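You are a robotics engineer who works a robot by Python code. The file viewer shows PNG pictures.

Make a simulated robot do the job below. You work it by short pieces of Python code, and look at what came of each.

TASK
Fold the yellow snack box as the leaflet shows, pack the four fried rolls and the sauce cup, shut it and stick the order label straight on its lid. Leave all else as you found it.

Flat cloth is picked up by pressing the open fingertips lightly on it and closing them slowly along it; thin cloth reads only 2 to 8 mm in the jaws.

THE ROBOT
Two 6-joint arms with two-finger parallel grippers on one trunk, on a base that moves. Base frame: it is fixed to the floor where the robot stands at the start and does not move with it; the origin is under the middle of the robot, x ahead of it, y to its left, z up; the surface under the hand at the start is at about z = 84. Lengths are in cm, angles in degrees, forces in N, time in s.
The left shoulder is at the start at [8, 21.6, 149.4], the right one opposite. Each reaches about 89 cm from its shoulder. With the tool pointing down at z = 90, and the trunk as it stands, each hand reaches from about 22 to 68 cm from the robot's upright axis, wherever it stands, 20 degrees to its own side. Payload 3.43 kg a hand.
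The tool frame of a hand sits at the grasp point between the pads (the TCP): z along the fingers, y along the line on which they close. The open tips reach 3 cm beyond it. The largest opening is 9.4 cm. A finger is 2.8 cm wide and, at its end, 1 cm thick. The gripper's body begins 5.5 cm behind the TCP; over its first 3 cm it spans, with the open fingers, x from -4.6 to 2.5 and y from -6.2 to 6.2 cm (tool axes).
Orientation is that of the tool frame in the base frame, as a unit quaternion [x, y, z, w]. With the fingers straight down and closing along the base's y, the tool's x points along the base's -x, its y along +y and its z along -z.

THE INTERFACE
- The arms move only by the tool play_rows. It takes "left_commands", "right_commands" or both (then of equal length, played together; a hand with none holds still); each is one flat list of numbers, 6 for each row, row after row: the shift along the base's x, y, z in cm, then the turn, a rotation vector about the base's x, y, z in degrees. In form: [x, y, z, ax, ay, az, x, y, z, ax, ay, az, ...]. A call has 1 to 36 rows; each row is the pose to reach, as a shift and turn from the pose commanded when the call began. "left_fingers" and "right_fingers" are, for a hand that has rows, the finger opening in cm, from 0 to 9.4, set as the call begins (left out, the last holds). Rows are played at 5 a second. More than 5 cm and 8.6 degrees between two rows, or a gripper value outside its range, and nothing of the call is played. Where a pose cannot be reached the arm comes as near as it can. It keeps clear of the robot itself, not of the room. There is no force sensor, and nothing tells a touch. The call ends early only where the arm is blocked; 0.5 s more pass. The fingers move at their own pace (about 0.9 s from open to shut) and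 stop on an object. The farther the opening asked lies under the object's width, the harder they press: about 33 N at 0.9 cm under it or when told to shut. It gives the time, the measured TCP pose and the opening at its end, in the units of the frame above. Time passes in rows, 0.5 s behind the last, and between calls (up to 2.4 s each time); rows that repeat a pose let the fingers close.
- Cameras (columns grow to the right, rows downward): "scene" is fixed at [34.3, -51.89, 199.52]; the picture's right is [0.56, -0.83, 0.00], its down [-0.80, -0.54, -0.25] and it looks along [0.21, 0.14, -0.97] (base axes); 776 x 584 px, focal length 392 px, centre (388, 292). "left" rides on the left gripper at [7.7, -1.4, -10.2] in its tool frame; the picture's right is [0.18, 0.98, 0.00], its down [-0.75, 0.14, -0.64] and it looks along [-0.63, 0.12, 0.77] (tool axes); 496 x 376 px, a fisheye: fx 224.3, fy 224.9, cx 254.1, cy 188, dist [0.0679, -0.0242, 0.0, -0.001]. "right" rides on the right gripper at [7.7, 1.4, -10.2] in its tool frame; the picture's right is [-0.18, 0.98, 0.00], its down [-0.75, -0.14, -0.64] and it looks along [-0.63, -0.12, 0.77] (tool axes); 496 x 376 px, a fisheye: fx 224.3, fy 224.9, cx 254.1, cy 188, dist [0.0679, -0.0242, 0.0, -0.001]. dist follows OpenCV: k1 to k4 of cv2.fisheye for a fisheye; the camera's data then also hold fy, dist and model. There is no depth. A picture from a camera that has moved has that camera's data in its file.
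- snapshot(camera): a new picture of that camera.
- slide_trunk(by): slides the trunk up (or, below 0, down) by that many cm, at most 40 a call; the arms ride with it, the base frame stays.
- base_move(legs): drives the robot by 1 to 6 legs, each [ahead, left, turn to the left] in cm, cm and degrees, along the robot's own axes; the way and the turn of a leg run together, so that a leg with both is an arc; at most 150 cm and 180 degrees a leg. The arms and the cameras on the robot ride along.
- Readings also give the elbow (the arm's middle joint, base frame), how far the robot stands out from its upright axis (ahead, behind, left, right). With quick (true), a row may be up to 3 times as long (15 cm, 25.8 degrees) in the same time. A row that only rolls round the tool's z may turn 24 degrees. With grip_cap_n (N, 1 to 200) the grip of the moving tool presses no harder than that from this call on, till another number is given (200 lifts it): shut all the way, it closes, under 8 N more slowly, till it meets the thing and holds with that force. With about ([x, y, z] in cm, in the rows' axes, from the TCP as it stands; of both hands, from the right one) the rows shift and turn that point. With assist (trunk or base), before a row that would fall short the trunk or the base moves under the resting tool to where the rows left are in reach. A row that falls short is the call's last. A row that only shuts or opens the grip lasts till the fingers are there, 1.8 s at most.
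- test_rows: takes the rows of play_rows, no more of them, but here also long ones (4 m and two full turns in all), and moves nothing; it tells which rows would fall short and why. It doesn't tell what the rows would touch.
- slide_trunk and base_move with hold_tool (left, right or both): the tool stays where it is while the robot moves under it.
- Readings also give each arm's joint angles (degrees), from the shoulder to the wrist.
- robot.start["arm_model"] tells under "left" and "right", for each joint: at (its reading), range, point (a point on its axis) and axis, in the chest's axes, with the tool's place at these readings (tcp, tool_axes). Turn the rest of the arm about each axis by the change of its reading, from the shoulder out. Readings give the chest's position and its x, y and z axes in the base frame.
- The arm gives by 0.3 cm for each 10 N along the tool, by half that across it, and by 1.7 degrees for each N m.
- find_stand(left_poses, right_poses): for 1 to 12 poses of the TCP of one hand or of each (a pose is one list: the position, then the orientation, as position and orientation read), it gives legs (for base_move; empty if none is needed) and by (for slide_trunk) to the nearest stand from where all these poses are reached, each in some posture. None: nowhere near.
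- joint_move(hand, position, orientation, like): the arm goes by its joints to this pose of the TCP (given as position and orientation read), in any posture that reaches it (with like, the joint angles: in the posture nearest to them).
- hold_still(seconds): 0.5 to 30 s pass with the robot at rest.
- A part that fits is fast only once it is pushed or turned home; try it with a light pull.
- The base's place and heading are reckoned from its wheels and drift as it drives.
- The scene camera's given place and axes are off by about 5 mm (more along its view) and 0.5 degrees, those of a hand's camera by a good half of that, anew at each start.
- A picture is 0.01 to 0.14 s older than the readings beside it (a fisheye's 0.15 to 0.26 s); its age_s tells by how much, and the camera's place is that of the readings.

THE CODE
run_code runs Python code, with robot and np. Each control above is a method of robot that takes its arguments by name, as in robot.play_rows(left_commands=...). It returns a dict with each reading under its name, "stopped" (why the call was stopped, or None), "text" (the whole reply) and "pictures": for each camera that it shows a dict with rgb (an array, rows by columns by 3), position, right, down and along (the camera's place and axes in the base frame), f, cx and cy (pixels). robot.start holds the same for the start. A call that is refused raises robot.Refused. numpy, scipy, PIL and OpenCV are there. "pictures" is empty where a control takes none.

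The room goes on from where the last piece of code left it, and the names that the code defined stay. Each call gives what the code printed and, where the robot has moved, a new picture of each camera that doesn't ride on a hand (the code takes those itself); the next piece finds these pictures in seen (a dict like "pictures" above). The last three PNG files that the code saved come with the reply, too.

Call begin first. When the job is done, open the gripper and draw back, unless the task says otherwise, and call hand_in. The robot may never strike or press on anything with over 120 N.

Request:
begin()

```text
The code runs in /workdir/runs/start0.
time: 0.0
left_position: [57.82, 34.3, 106.46]
left_orientation: [0.0, 1.0, -0.001, 0.0]
left_grip_width: 9.38
left_joint angles: [14.3, 28.2, 0.0, 82.6, 0.0, -110.7, -14.3]
left_elbow: [27.76, 26.55, 118.81]
right_position: [30.58, -41.16, 102.48]
right_orientation: [0.0, 1.0, 0.001, 0.0]
right_grip_width: 9.42
right_joint angles: [40.9, -6.4, 0.0, 121.5, 0.0, -115.1, -40.9]
right_elbow: [7.74, -21.3, 113.15]
trunk travel left (down, up): [-82.5, 1.5]
robot x, y, heading: [0.02, 0.08, 0.1]
stands out: [62.4, 33.3, 40.5, 47.4]
chest position: [0.0, 0.05, 149.42]
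chest axes: [[1.0, 0.0, -0.0002], [0.0, 1.0, 0.0], [0.0002, 0.0, 1.0]]
at 0 s; pictures: scene
```

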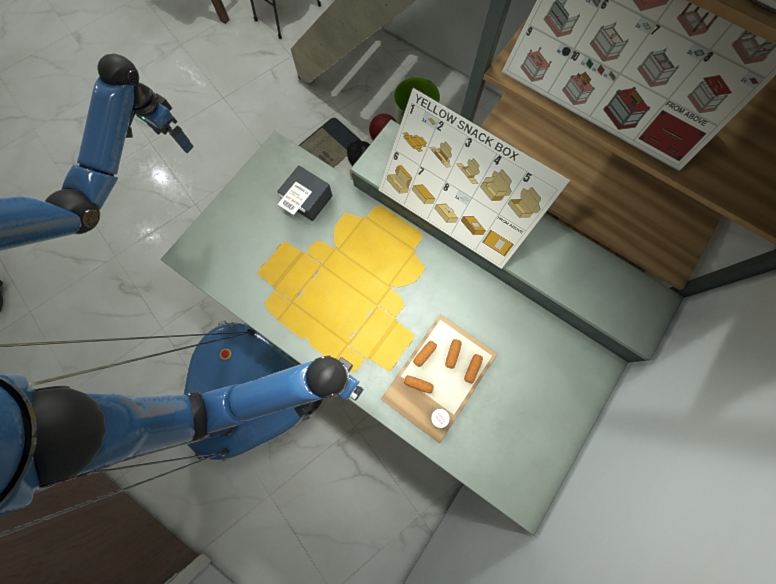

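```python
from PIL import Image
import cv2, json
print(robot.start.keys())
print(robot.start['arm_model'])
p=robot.start['pictures']['scene']
print({k:v for k,v in p.items() if k!='rgb'})
im=Image.fromarray(p['rgb'])
im.crop((370,70,590,280)).resize((1320,1260),Image.LANCZOS).save('leaf.png')
im.crop((240,150,520,460)).resize((1120,1240),Image.LANCZOS).save('box.png')
r=robot.snapshot(camera='right')
print(r['text'])
Image.fromarray(r['pictures']['right']['rgb']).save('r.png')
print({k:v for k,v in r['pictures']['right'].items() if k!='rgb'})
```

```text
dict_keys(['stopped', 'text', 'time', 'left_position', 'left_orientation', 'left_grip_width', 'left_joint angles', 'left_elbow', 'right_position', 'right_orientation', 'right_grip_width', 'right_joint angles', 'right_elbow', 'trunk travel left (down, up)', 'robot x, y, heading', 'stands out', 'chest position', 'chest axes', 'pictures', 'arm_model'])
{'left': {'at': [14.32, 28.18, 0.0, 82.56, 0.0, -110.73, -14.32], 'range': [[-107.0, 107.0], [-66.0, 124.0], [0.0, 0.0], [2.0, 147.0], [-164.0, 164.0], [-115.0, 115.0], [-172.0, 172.0]], 'point': [[7.97, 21.56, 10.21], [7.97, 21.56, 0.02], [12.95, 22.83, -9.56], [27.72, 26.6, -30.17], [38.2, 29.28, -30.03], [57.76, 34.27, -22.39], [57.77, 34.28, -29.39]], 'axis': [[-0.0002, 0.0, 1.0], [0.2474, -0.9689, 0.0001], [0.0, 0.0, 0.0], [0.2474, -0.9689, 0.0001], [-0.9061, -0.2313, -0.3542], [0.2474, -0.9689, 0.0], [-0.0003, -0.0001, 1.0]], 'slides': [False, False, False, False, False, False, False], 'tcp': [57.77, 34.28, -42.89], 'tool_axes': [[-1.0, 0.0, -0.0003], [0.0, 1.0, 0.0001], [0.0003, 0.0001, -1.0]]}, 'right': {'at': [40.89, -6.43, 0.0, 121.53, 0.0, -115.09, -40.87], 'range': [[-107.0, 107.0], [-66.0, 124.0], [0.0, 0.0], [2.0, 147.0], [-164.0, 164.0], [-115.0, 115.0], [-172.0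, 172.0]], 'point': [[7.97, -21.56, 10.21], [7.97, -21.56, 0.02], [7.05, -20.77, -10.78], [7.69, -21.31, -36.41], [15.83, -28.36, -35.45], [30.61, -41.16, -26.29], [30.62, -41.16, -33.29]], 'axis': [[0.0002, 0.0, -1.0], [-0.6546, -0.756, -0.0001], [0.0, 0.0, 0.0], [-0.6546, -0.756, -0.0001], [0.6846, -0.5928, 0.4243], [-0.6545, -0.756, -0.0001], [0.0003, 0.0, -1.0]], 'slides': [False, False, False, False, False, False, False], 'tcp': [30.62, -41.16, -46.79], 'tool_axes': [[-1.0, 0.0003, -0.0003], [0.0003, 1.0, 0.0], [0.0003, 0.0, -1.0]]}}
{'position': array([ 34.3 , -51.89, 199.52]), 'right': array([ 0.5584, -0.8296,  0.    ]), 'down': array([-0.803 , -0.5405, -0.2513]), 'along': array([ 0.2085,  0.1403, -0.9679]), 'f': 391.6, 'cx': 388.0, 'cy': 292.0, 'age_s': 0.072}
taken
{'position': array([ 22.83, -39.85, 112.55]), 'right': array([0.1853, 0.9827, 0.0011]), 'down': array([ 0.7535, -0.1428,  0.6418]), 'along': array([ 0.6308, -0.1181, -0.7669]), 'f': 224.3, 'cx': 254.1, 'cy': 188.0, 'fy': 224.9, 'dist': array([ 0.0679, -0.0242,  0.    , -0.001 ]), 'model': 'fisheye', 'age_s': 0.245}
at 0 s; pictures: leaf.png, box.png, r.png
```

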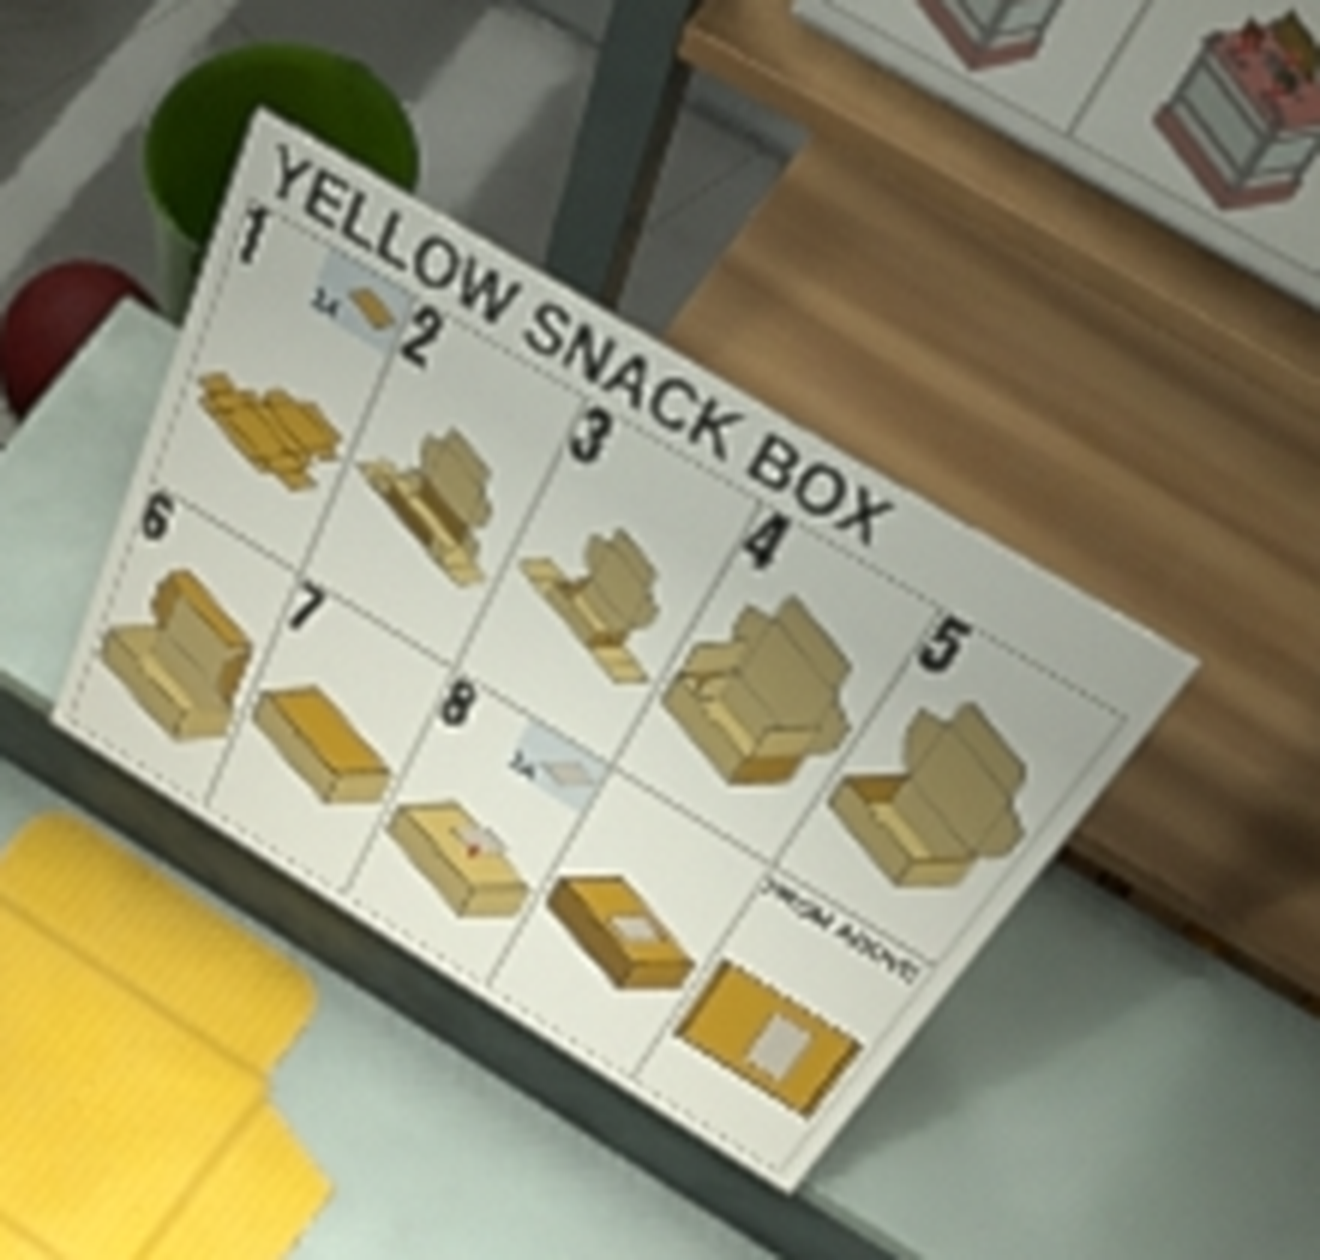

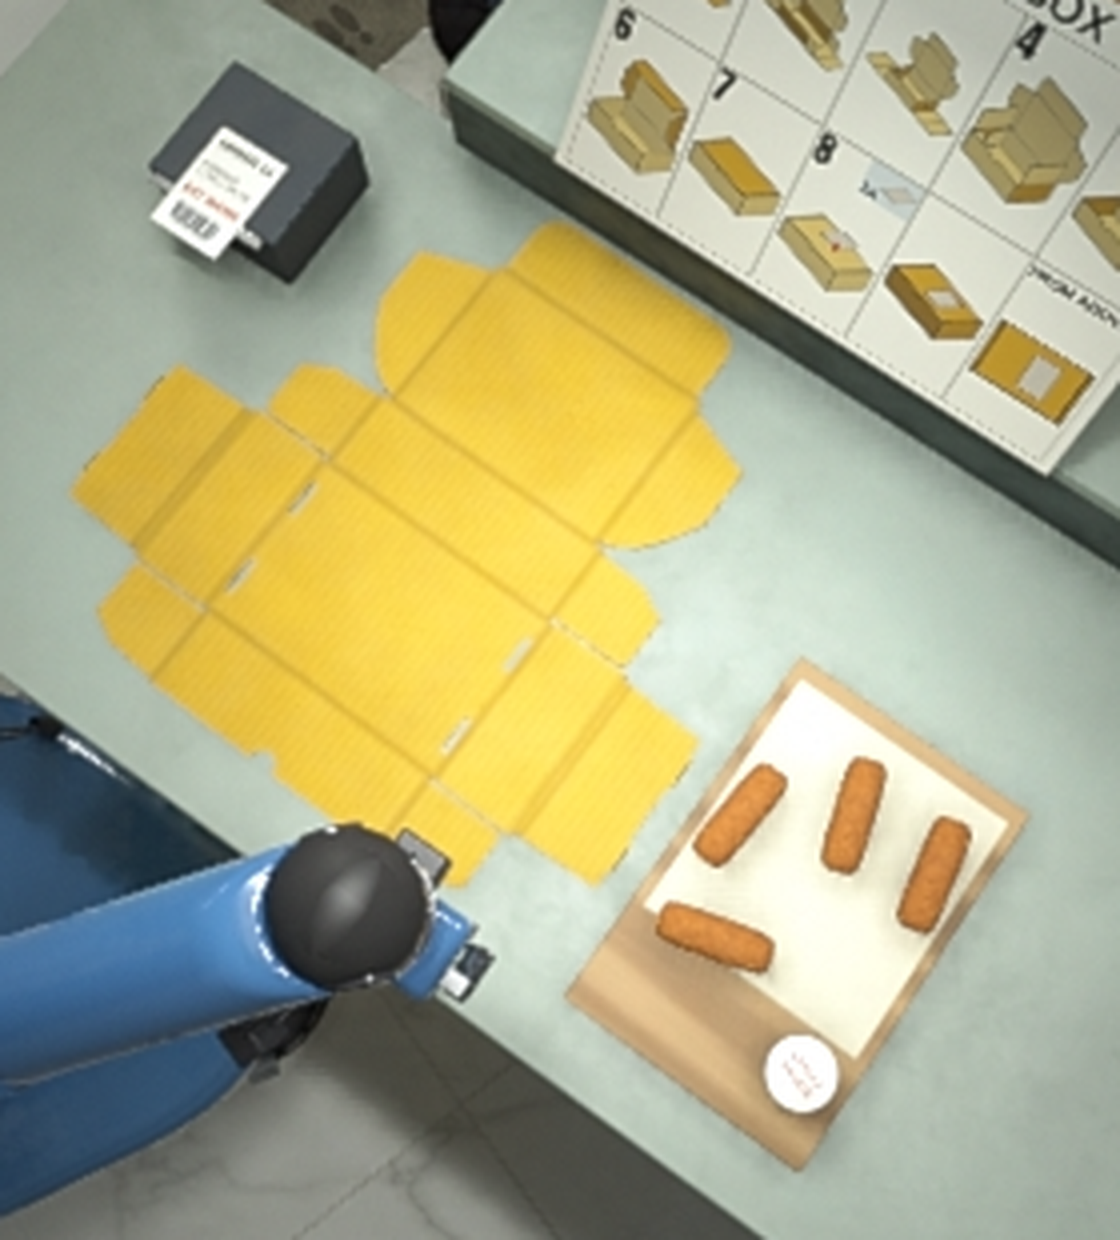

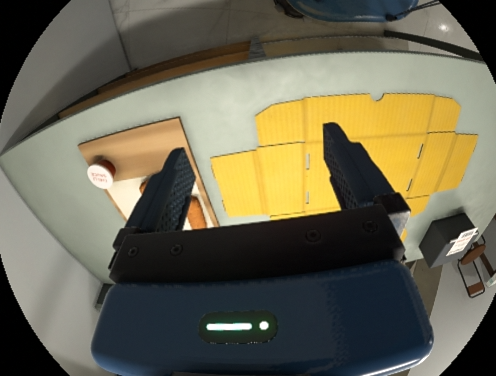

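```python
from scipy.spatial.transform import Rotation as R
from PIL import ImageDraw
def proj(p,P):
    P=np.asarray(P,float); d=P-p['position']
    x=d@p['right']; y=d@p['down']; z=d@p['along']
    if p.get('model')=='fisheye':
        r=np.hypot(x,y)+1e-9; th=np.arctan2(r,z); k=p['dist']
        td=th*(1+k[0]*th**2+k[1]*th**4+k[2]*th**6+k[3]*th**8)
        u=p['cx']+p['f']*td*x/r; v=p['cy']+p['fy']*td*y/r
        bad=th>1.45
        u=np.where(bad,-1e4,u)
        return np.stack([u,v],-1)
    return np.stack([p['cx']+p['f']*x/z,p['cy']+p['f']*y/z],-1)
def ray(p,u,v):
    if p.get('model')=='fisheye':
        a=(u-p['cx'])/p['f']; b=(v-p['cy'])/p['fy']; td=np.hypot(a,b)+1e-9; th=td; k=p['dist']
        for _ in range(20): th=td/(1+k[0]*th**2+k[1]*th**4+k[2]*th**6+k[3]*th**8)
        d=np.sin(th)*(a/td*p['right']+b/td*p['down'])+np.cos(th)*p['along']
    else:
        d=(u-p['cx'])/p['f']*p['right']+(v-p['cy'])/p['f']*p['down']+p['along']
    return d/np.linalg.norm(d)
def hit(p,u,v,z):
    d=ray(p,u,v); return p['position']+d*(z-p['position'][2])/d[2]
def tri(obs):
    A=np.zeros((3,3));b=np.zeros(3)
    for p,u,v in obs:
        d=ray(p,u,v);M=np.eye(3)-np.outer(d,d);A+=M;b+=M@p['position']
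    X=np.linalg.solve(A,b)
    return X,[float(np.linalg.norm(proj(p,X)-[u,v])) for p,u,v in obs]
def ortho(p,z,x0,x1,y0,y1,s=15,grid=5,name=None):
    # up = +x, left = +y
    H=int((x1-x0)*s);W=int((y1-y0)*s)
    X=x1-np.arange(H)/s;Y=y1-np.arange(W)/s
    XX,YY=np.meshgrid(X,Y,indexing='ij')
    uv=proj(p,np.stack([XX,YY,np.full_like(XX,z)],-1)).astype(np.float32)
    o=cv2.remap(p['rgb'],uv[...,0],uv[...,1],cv2.INTER_CUBIC)
    im=Image.fromarray(o);d=ImageDraw.Draw(im)
    if grid:
        for x in np.arange(np.ceil(x0/grid)*grid,x1,grid):
            d.text((2,(x1-x)*s-5),'%g'%x,fill=(255,0,0))
            for y in np.arange(np.ceil(y0/grid)*grid,y1,grid):
                cx,cy=(y1-y)*s,(x1-x)*s
                d.line([cx-3,cy,cx+3,cy],fill=(0,0,255));d.line([cx,cy-3,cx,cy+3],fill=(0,0,255))
        for y in np.arange(np.ceil(y0/grid)*grid,y1,grid):
            d.text(((y1-y)*s-8,2),'%g'%y,fill=(255,0,0))
    if name: im.save(name)
    return im
S0=robot.start['pictures']['scene']
ortho(S0,84,15,100,-90,15,s=13,name='o.png')
R0=r['pictures']['right']
ortho(R0,84,15,100,-90,15,s=13,name='o2.png')
```

```text
at 0 s; pictures: o.png, o2.png
```

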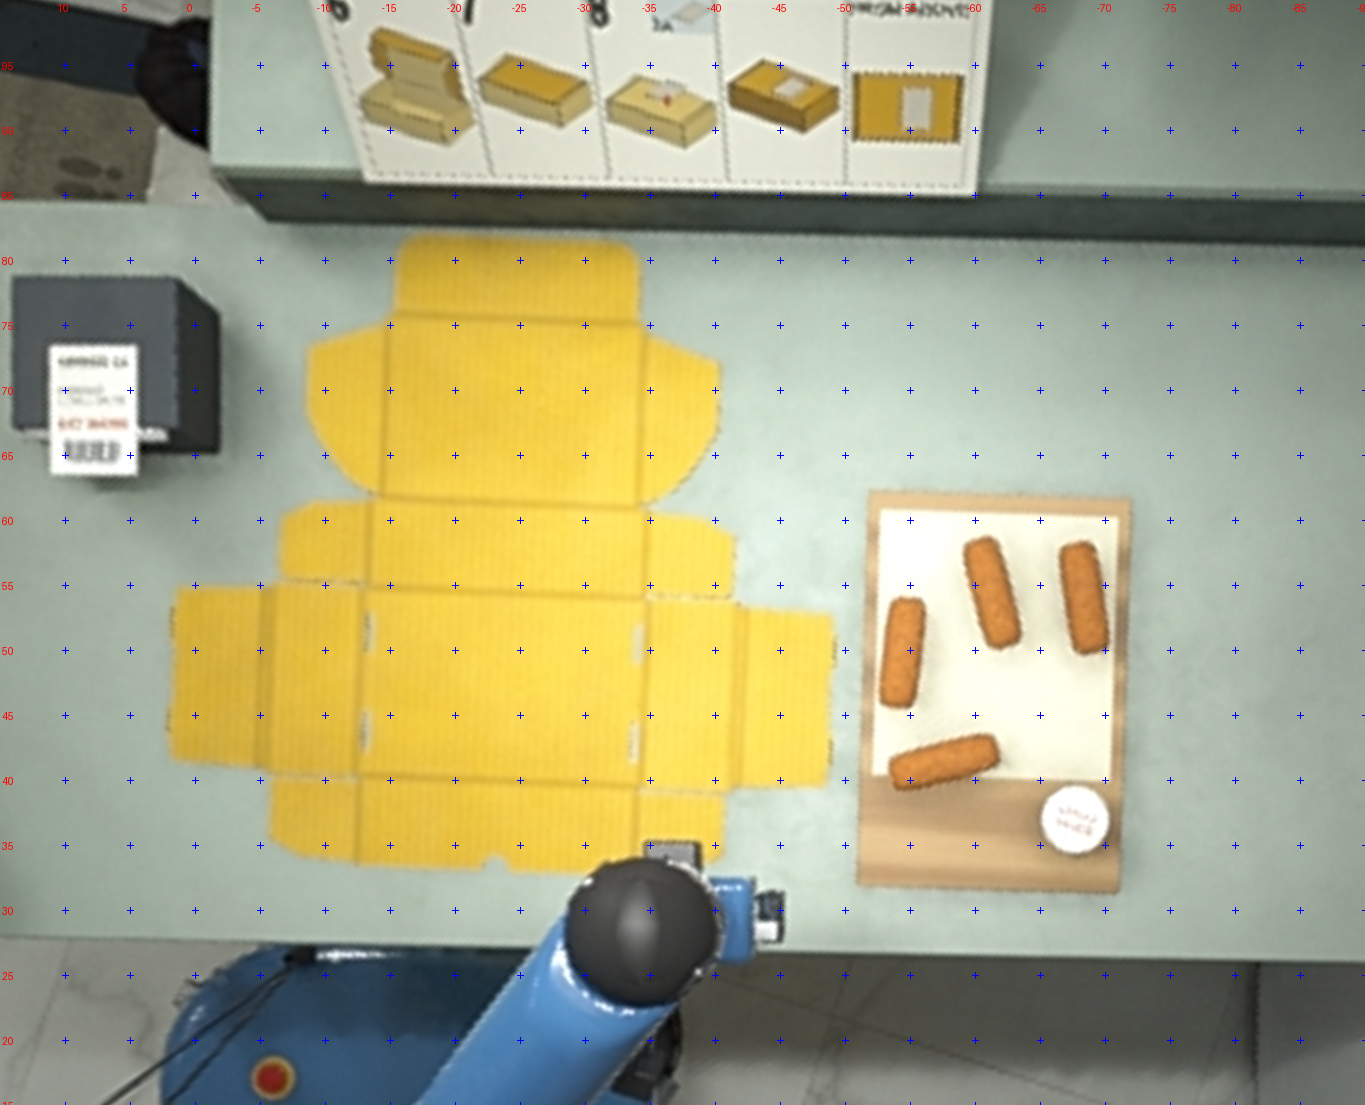

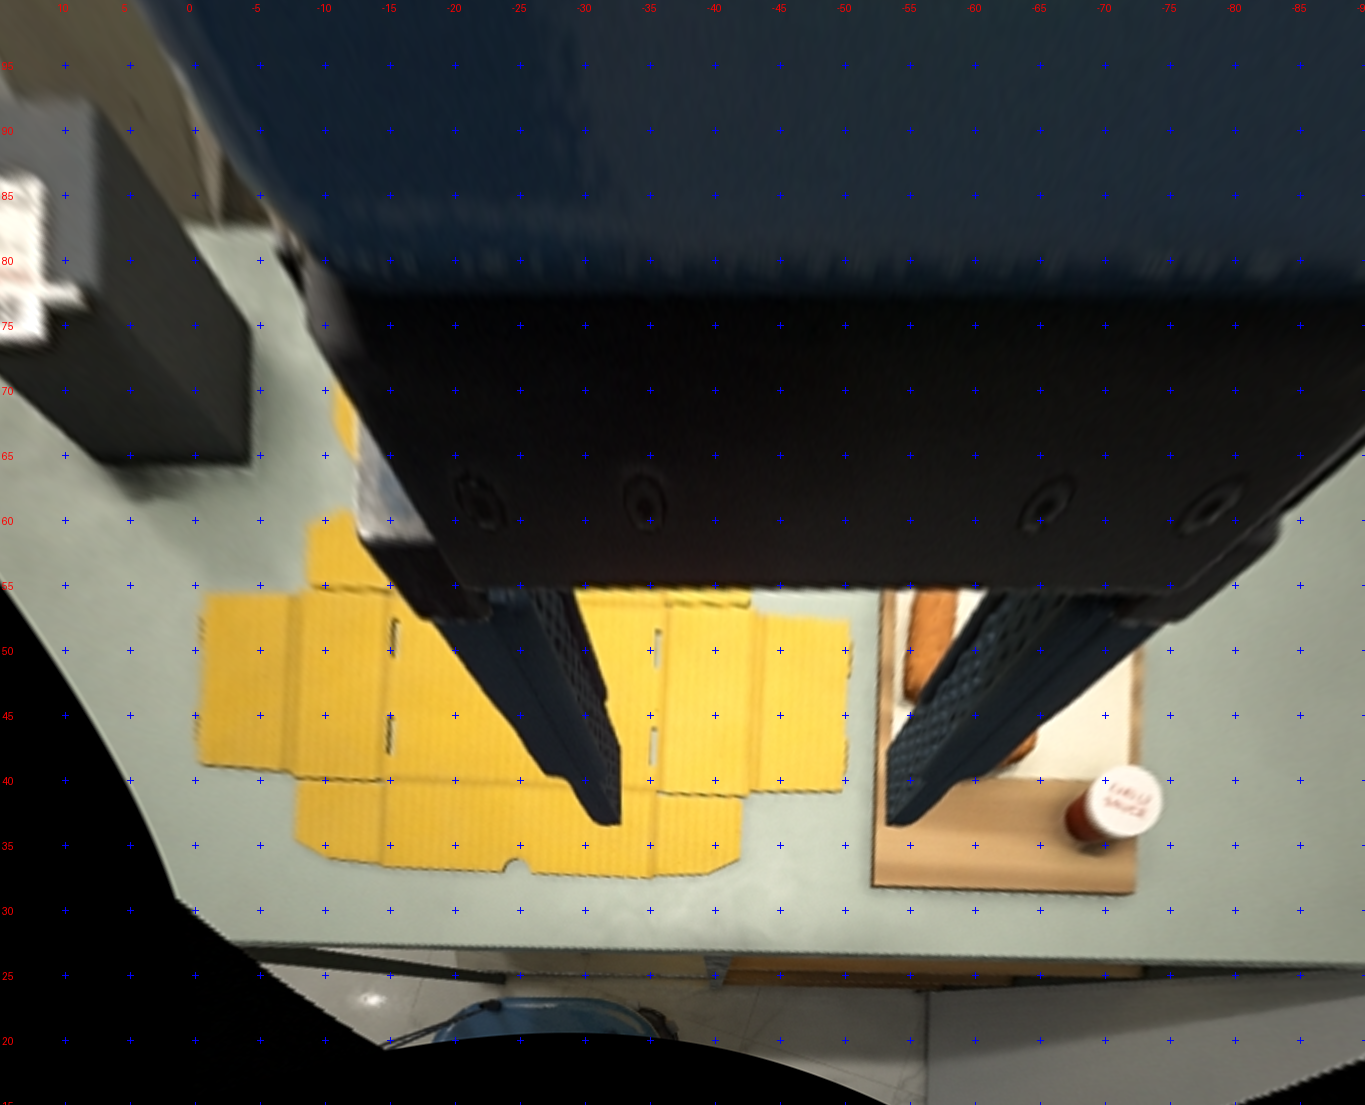

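```python
from scipy.spatial.transform import Slerp
ST=dict(robot.start)
cmd={}
def sync(h=None,r=None):
    r=r or ST
    for k in ([h] if h else ['left','right']):
        cmd[k]=(np.array(r[k+'_position'],float),R.from_quat(r[k+'_orientation']))
sync()
def upd(r):
    for k,v in r.items():
        if k not in('pictures','text'): ST[k]=v
def ori(z,x=None,y=None):
    z=np.array(z,float);z/=np.linalg.norm(z)
    if x is not None:
        x=np.array(x,float);x-=z*(x@z);x/=np.linalg.norm(x);y=np.cross(z,x)
    else:
        y=np.array(y,float);y-=z*(y@z);y/=np.linalg.norm(y);x=np.cross(y,z)
    return R.from_matrix(np.stack([x,y,z],1))
DOWN=ori([0,0,-1],x=[-1,0,0])
def Rz(a): return R.from_euler('z',a,degrees=True)
def Ry(a): return R.from_euler('y',a,degrees=True)
def Rx(a): return R.from_euler('x',a,degrees=True)
def nst(a,b,ds,da):
    return max(1,int(np.ceil(max(np.linalg.norm(b[0]-a[0])/ds,np.degrees((b[1]*a[1].inv()).magnitude())/da)-1e-6)))
def interp(a,b,n):
    rv=(b[1]*a[1].inv()).as_rotvec()
    return [(a[0]+(b[0]-a[0])*i/n,R.from_rotvec(rv*i/n)*a[1]) for i in range(1,n+1)]
def norm_w(w,prev):
    if w is None: return prev
    if isinstance(w,tuple) and len(w)==2: return (np.array(w[0],float) if w[0] is not None else prev[0], w[1] if w[1] is not None else prev[1])
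    return (np.array(w,float),prev[1])
def plan(L,Rr,ds,da):
    W={'left':L,'right':Rr};hs=[h for h in W if W[h] is not None]
    n=max(len(W[h]) for h in hs);cur={h:cmd[h] for h in hs};out={h:[] for h in hs}
    for i in range(n):
        nx={h:norm_w(W[h][i] if i<len(W[h]) else None,cur[h]) for h in hs}
        k=max(nst(cur[h],nx[h],ds,da) for h in hs)
        for h in hs: out[h]+=interp(cur[h],nx[h],k)
        cur=nx
    return out
def rows(h,ps):
    p0,r0=cmd[h];o=[]
    for p,r in ps: o+=list(p-p0)+list(np.degrees((r*r0.inv()).as_rotvec()))
    return [float(x) for x in o]
def rep(hs=('left','right')):
    for h in hs:
        p=np.array(ST[h+'_position']);q=R.from_quat(ST[h+'_orientation'])
        print(h,'p',p,'err',np.round(p-cmd[h][0],2),'aerr',np.round(np.degrees((q*cmd[h][1].inv()).as_rotvec()),1),'w',ST[h+'_grip_width'],'j',ST[h+'_joint angles'])
def go(L=None,Rr=None,lf=None,rf=None,ds=3.5,da=7.5,cap=None,quiet=False,**kw):
    if lf is not None and L is None: L=[None]
    if rf is not None and Rr is None: Rr=[None]
    out=plan(L,Rr,ds,da);hs=list(out);n=len(out[hs[0]]);i=0
    while i<n:
        m=min(36,n-i)
        # keep the turn of one call under 170 deg
        for h in hs:
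            for j in range(m):
                if np.degrees((out[h][i+j][1]*cmd[h][1].inv()).magnitude())>165: m=j;break
        a={h+'_commands':rows(h,out[h][i:i+m]) for h in hs}
        if lf is not None: a['left_fingers']=float(lf)
        if rf is not None: a['right_fingers']=float(rf)
        if cap is not None: a['grip_cap_n']=cap
        r=robot.play_rows(**a,**kw);upd(r)
        if r['stopped']:
            print('STOPPED',r['stopped']);print(r['text'])
            for h in hs: sync(h)
            return False
        for h in hs: cmd[h]=out[h][i+m-1]
        i+=m
    if not quiet: rep(hs)
    return True
def test(L=None,Rr=None):
    a={}
    for h,W in(('left',L),('right',Rr)):
        if W is None: continue
        cur=cmd[h];ps=[]
        for w in W: cur=norm_w(w,cur);ps.append(cur)
        a[h+'_commands']=rows(h,ps)
    r=robot.test_rows(**a);print(r['text']);return r
def snap(c,name=None,k=2,flip=False):
    p=robot.snapshot(camera=c)['pictures'][c]
    if name:
        im=Image.fromarray(p['rgb']);im=im.resize((int(im.width*k),int(im.height*k)),Image.LANCZOS)
        if flip: im=im.rotate(180)
        im.save(name)
    return p
test(Rr=[([45,-35,115],Ry(-30)*DOWN),([62,-35,113],Ry(-50)*DOWN)])
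print(robot.start['text'])
for u,v in [(415,88),(571,181),(502,268),(379,190)]: print(hit(S0,u,v,92),hit(S0,u,v,115))
```

```text
every row is in reach
time: 0.0
left_position: [57.82, 34.3, 106.46]
left_orientation: [0.0, 1.0, -0.001, 0.0]
left_grip_width: 9.38
left_joint angles: [14.3, 28.2, 0.0, 82.6, 0.0, -110.7, -14.3]
left_elbow: [27.76, 26.55, 118.81]
right_position: [30.58, -41.16, 102.48]
right_orientation: [0.0, 1.0, 0.001, 0.0]
right_grip_width: 9.42
right_joint angles: [40.9, -6.4, 0.0, 121.5, 0.0, -115.1, -40.9]
right_elbow: [7.74, -21.3, 113.15]
trunk travel left (down, up): [-82.5, 1.5]
robot x, y, heading: [0.02, 0.08, 0.1]
stands out: [62.4, 33.3, 40.5, 47.4]
chest position: [0.0, 0.05, 149.42]
chest axes: [[1.0, 0.0, -0.0002], [0.0, 1.0, 0.0], [0.0002, 0.0, 1.0]]
[119.7668104   -5.04441728  92.        ] [101.48428957 -15.06532876 115.        ]
[117.88488034 -63.18284864  92.        ] [100.00493012 -60.76715371 115.        ]
[ 81.74107794 -59.57523889  92.        ] [ 71.59278188 -57.93126108 115.        ]
[ 82.53197749 -16.12914479  92.        ] [ 72.21449719 -23.77888131 115.        ]
at 0 s; pictures: scene
```

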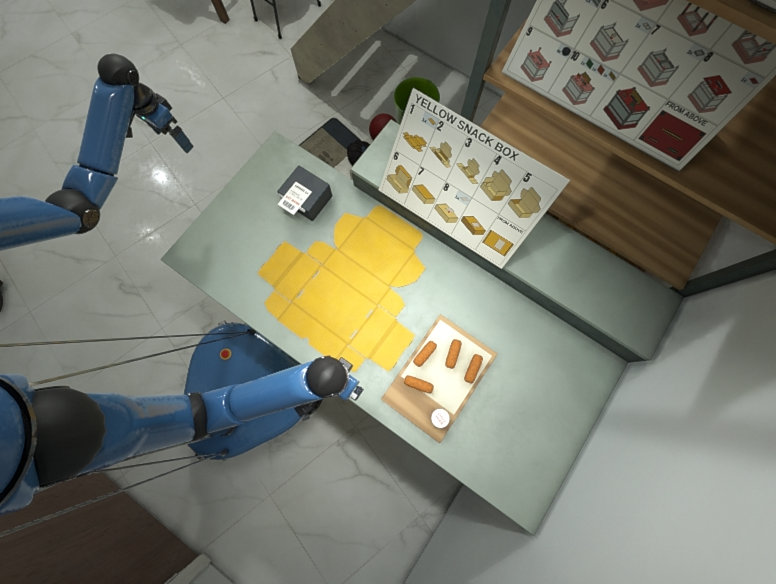

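```python
go(Rr=[([45,-36,115],Ry(-30)*DOWN),([74,-37,114],Ry(-38)*DOWN)])
A1=snap('right','a.png',3,True)
```

```text
right p [ 74.04 -36.84 114.17] err [0.04 0.16 0.17] aerr [-0.1  0.2  0.1] w 9.42 j [15.9, 36.7, 0.0, 74.2, 9.9, -74.2, -15.5]
at 4 s; pictures: scene, a.png
```

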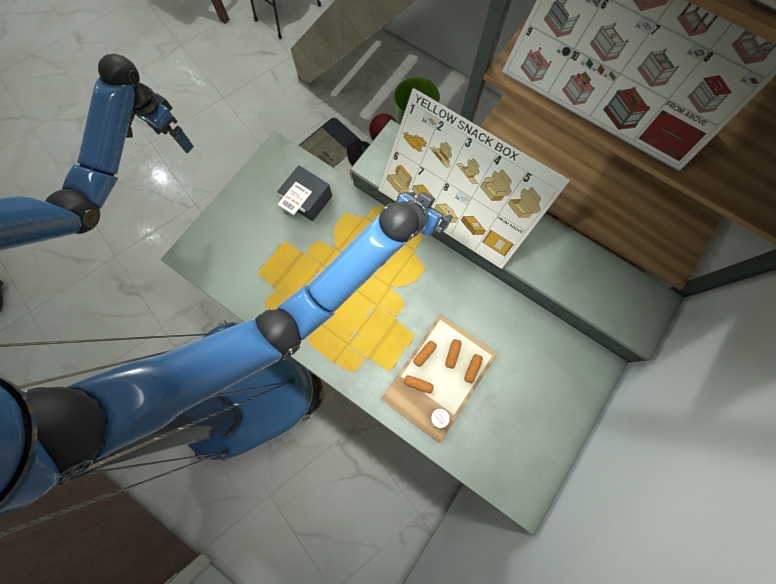

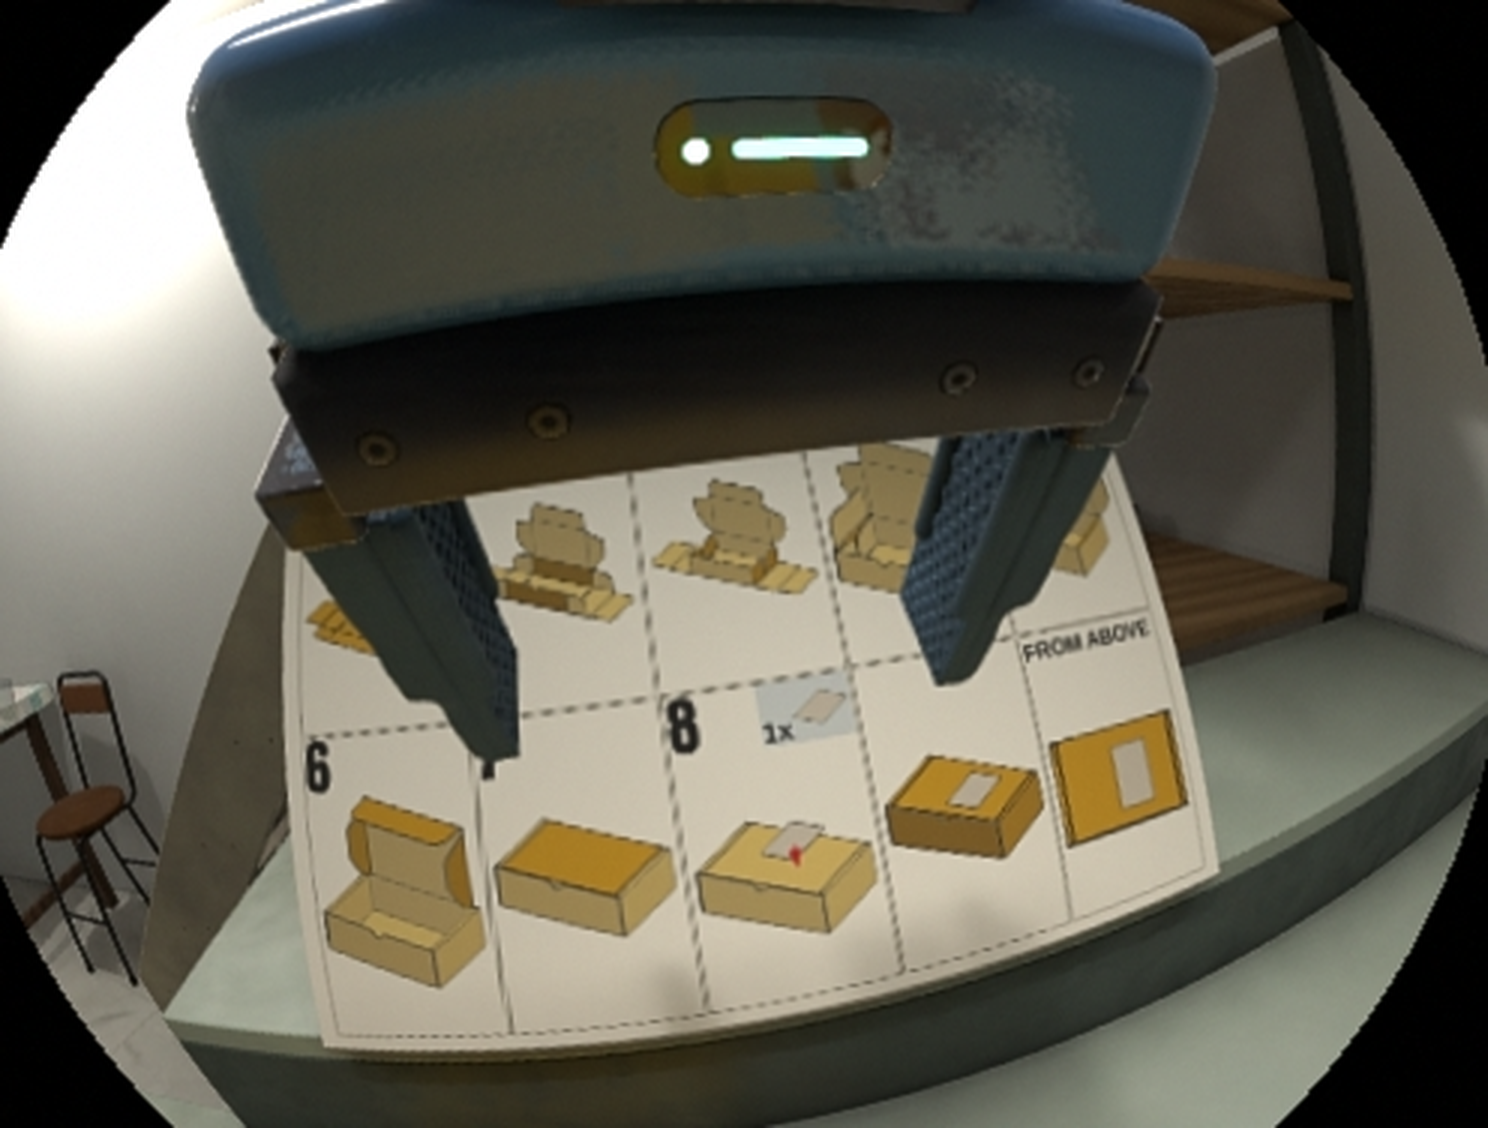

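```python
def unflip(x,y,k): return 496-x/k-0.5, 376-y/k-0.5
print(tri([(S0,502,268),(A1,*unflip(1220,875,3))]))
print(tri([(S0,379,190),(A1,*unflip(325,1047,3))]))
go(Rr=[([80,-30,119],Ry(-52)*DOWN)])
A2=snap('right','a.png',3,True)
go(Rr=[([80,-48,119],Ry(-52)*DOWN)])
A3=snap('right','b.png',3,True)
go(Rr=[([76,-51,109],Ry(-38)*DOWN)])
A4=snap('right','c.png',3,True)
```

```text
(array([ 79.87197369, -59.45803313,  95.26801196]), [1.468942837067705, 2.7136198879044042])
(array([ 82.70257693, -16.36006542,  92.12683984]), [0.9841853423011683, 1.8683542548471401])
right p [ 80.42 -29.95 119.16] err [0.42 0.05 0.16] aerr [-0.1 -0.1 -0.2] w 9.42 j [8.4, 39.2, 0.0, 72.3, 7.6, -60.0, -9.0]
right p [ 80.   -48.04 119.22] err [ 0.   -0.04  0.22] aerr [-0.1 -0.1 -0.2] w 9.42 j [25.3, 49.6, 0.0, 52.7, 24.1, -55.5, -30.5]
right p [ 76.05 -50.91 109.3 ] err [0.05 0.09 0.3 ] aerr [-0.1  0.1  0.1] w 9.42 j [27.9, 52.6, 0.0, 35.4, 20.6, -55.1, -35.0]
at 8 s; pictures: scene, a.png, b.png, c.png
```

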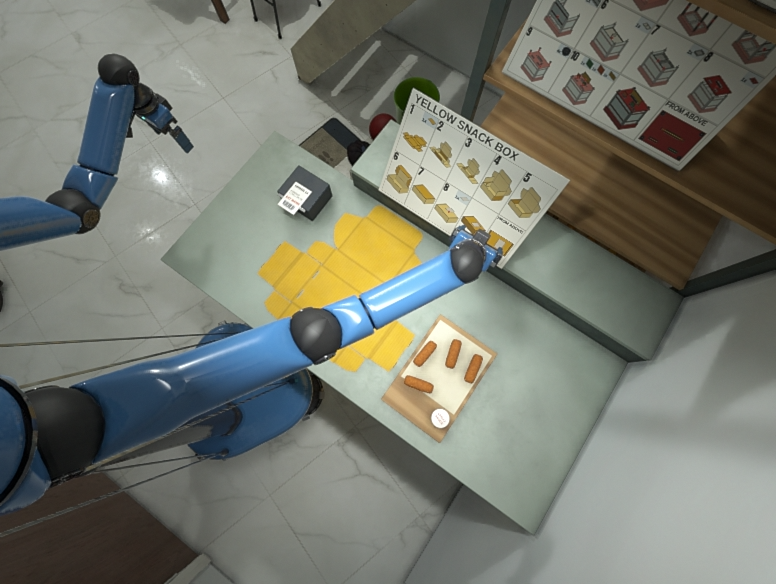

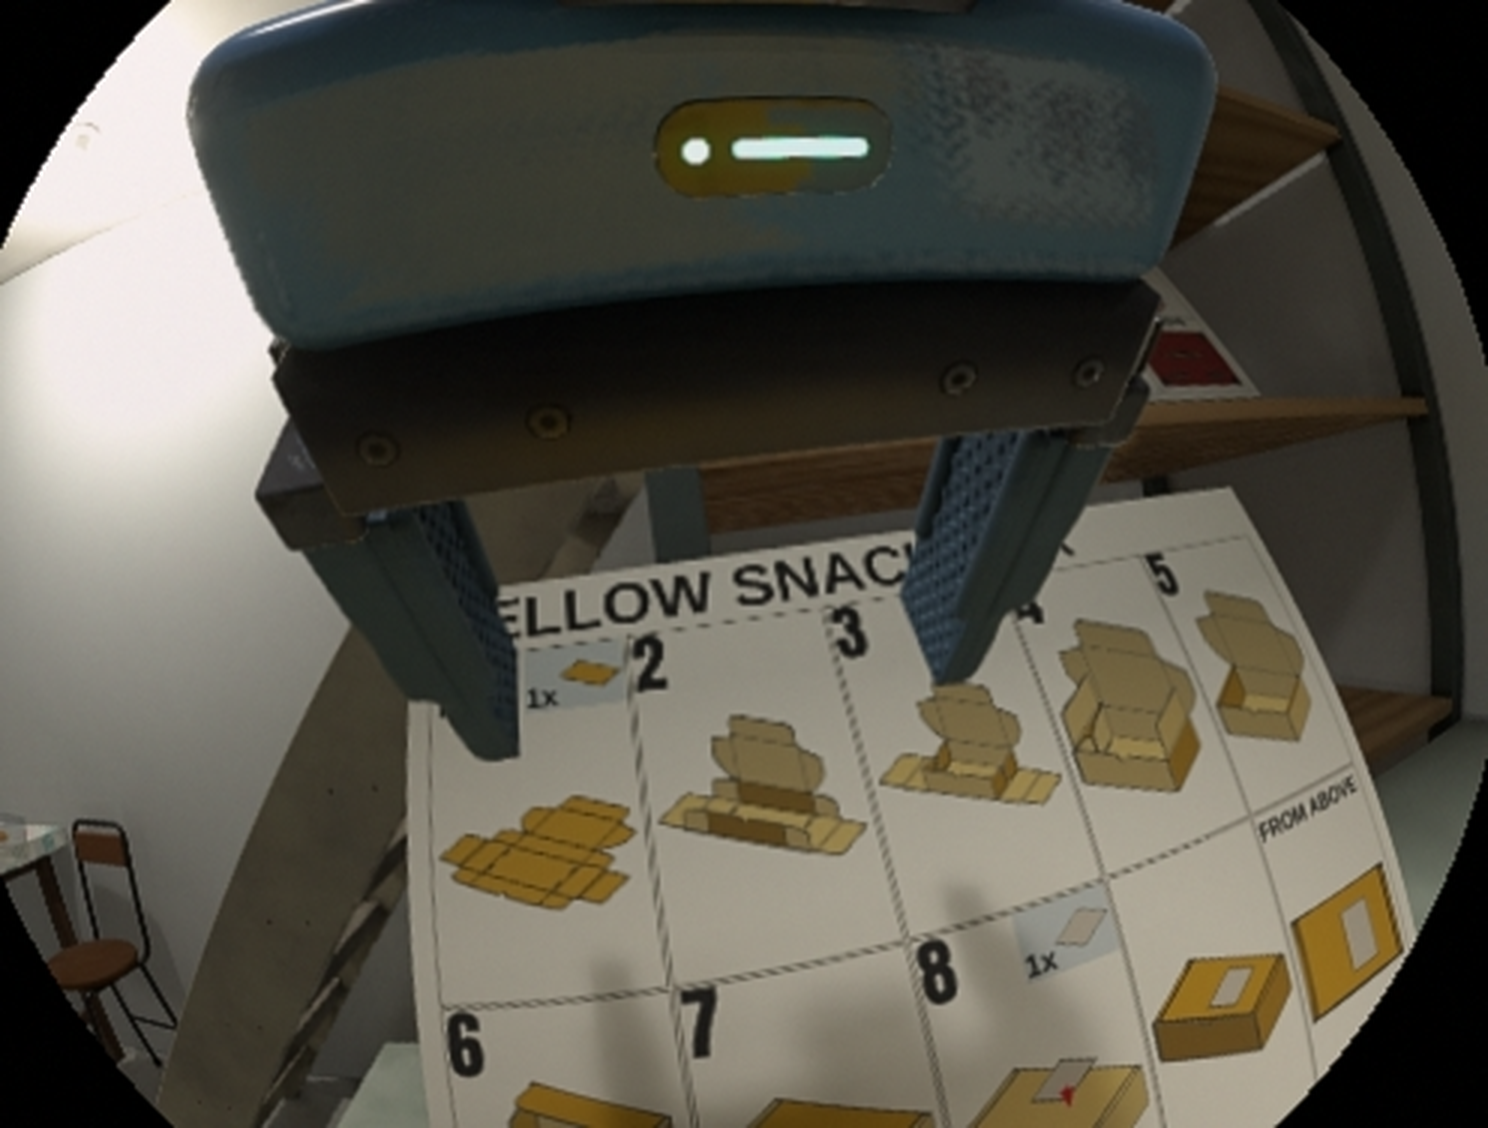

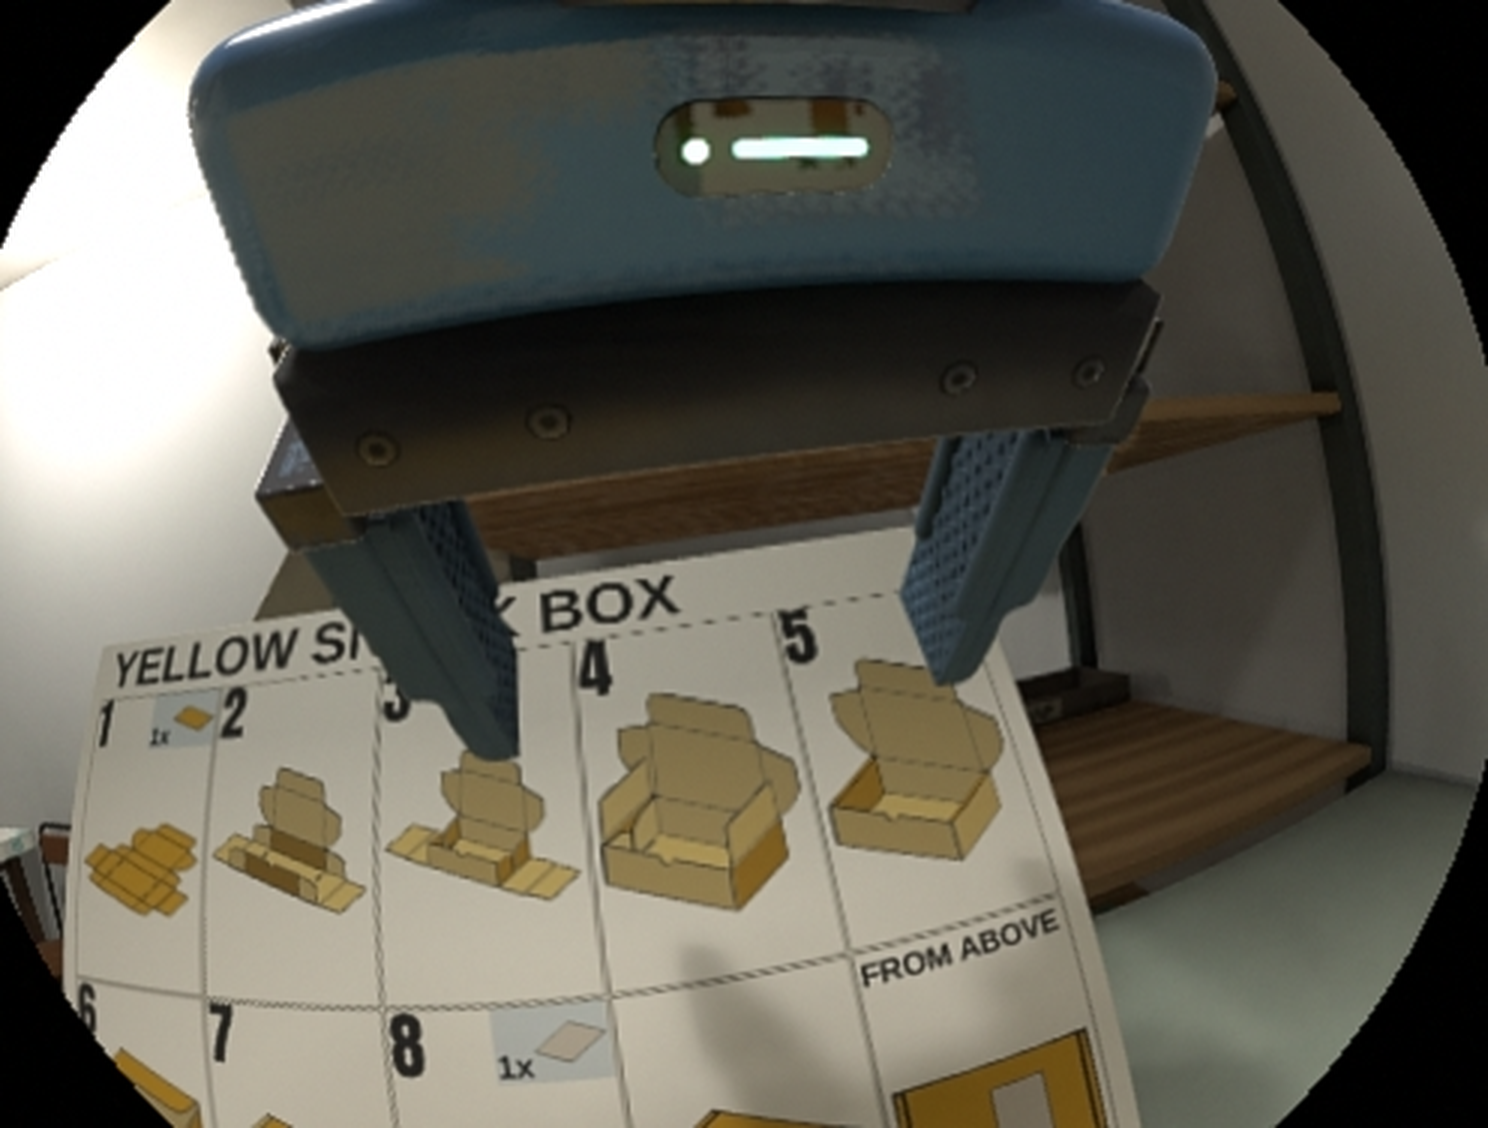

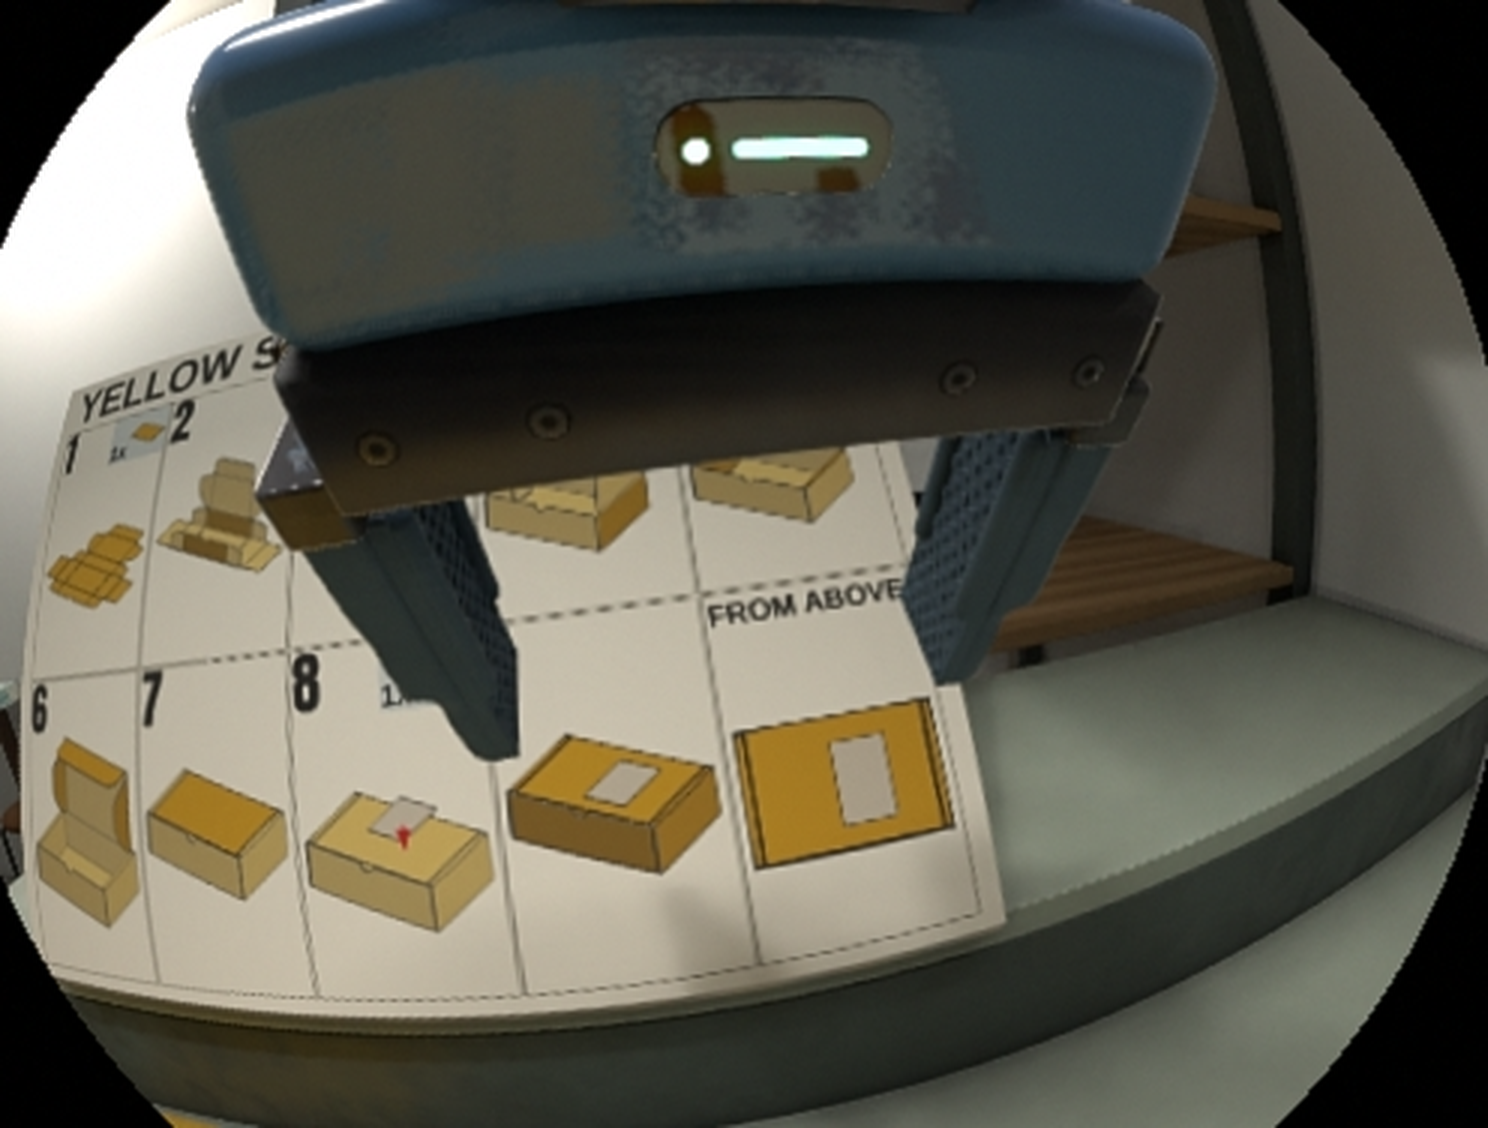

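```python
go(Rr=[([62,-40,112],Ry(-20)*DOWN),([55,-26,106],Ry(-10)*DOWN)])
B1=snap('right','a.png',3,True)
go(Rr=[([40,-26,100],Ry(-10)*DOWN)])
B2=snap('right','b.png',3,True)
go(Rr=[([36,-40,95],Ry(-30)*DOWN)])
B3=snap('right','c.png',3,True)
```

```text
right p [ 54.81 -26.12 106.  ] err [-0.19 -0.12  0.  ] aerr [-0.2 -0.2 -0. ] w 9.42 j [5.9, 15.7, 0.0, 100.5, 0.9, -106.1, -5.6]
right p [ 40.01 -26.   100.01] err [0.01 0.   0.01] aerr [-0.1 -0.3  0.1] w 9.42 j [8.9, -9.6, 0.0, 119.4, 1.5, -99.6, -8.6]
right p [ 37.3  -36.11  96.48] err [1.3  3.89 1.48] aerr [-0.2  5.9 -0.1] w 9.42 j [34.6, -16.1, 0.0, 115.8, 13.5, -79.7, -34.7]
at 13 s; pictures: scene, a.png, b.png, c.png
```

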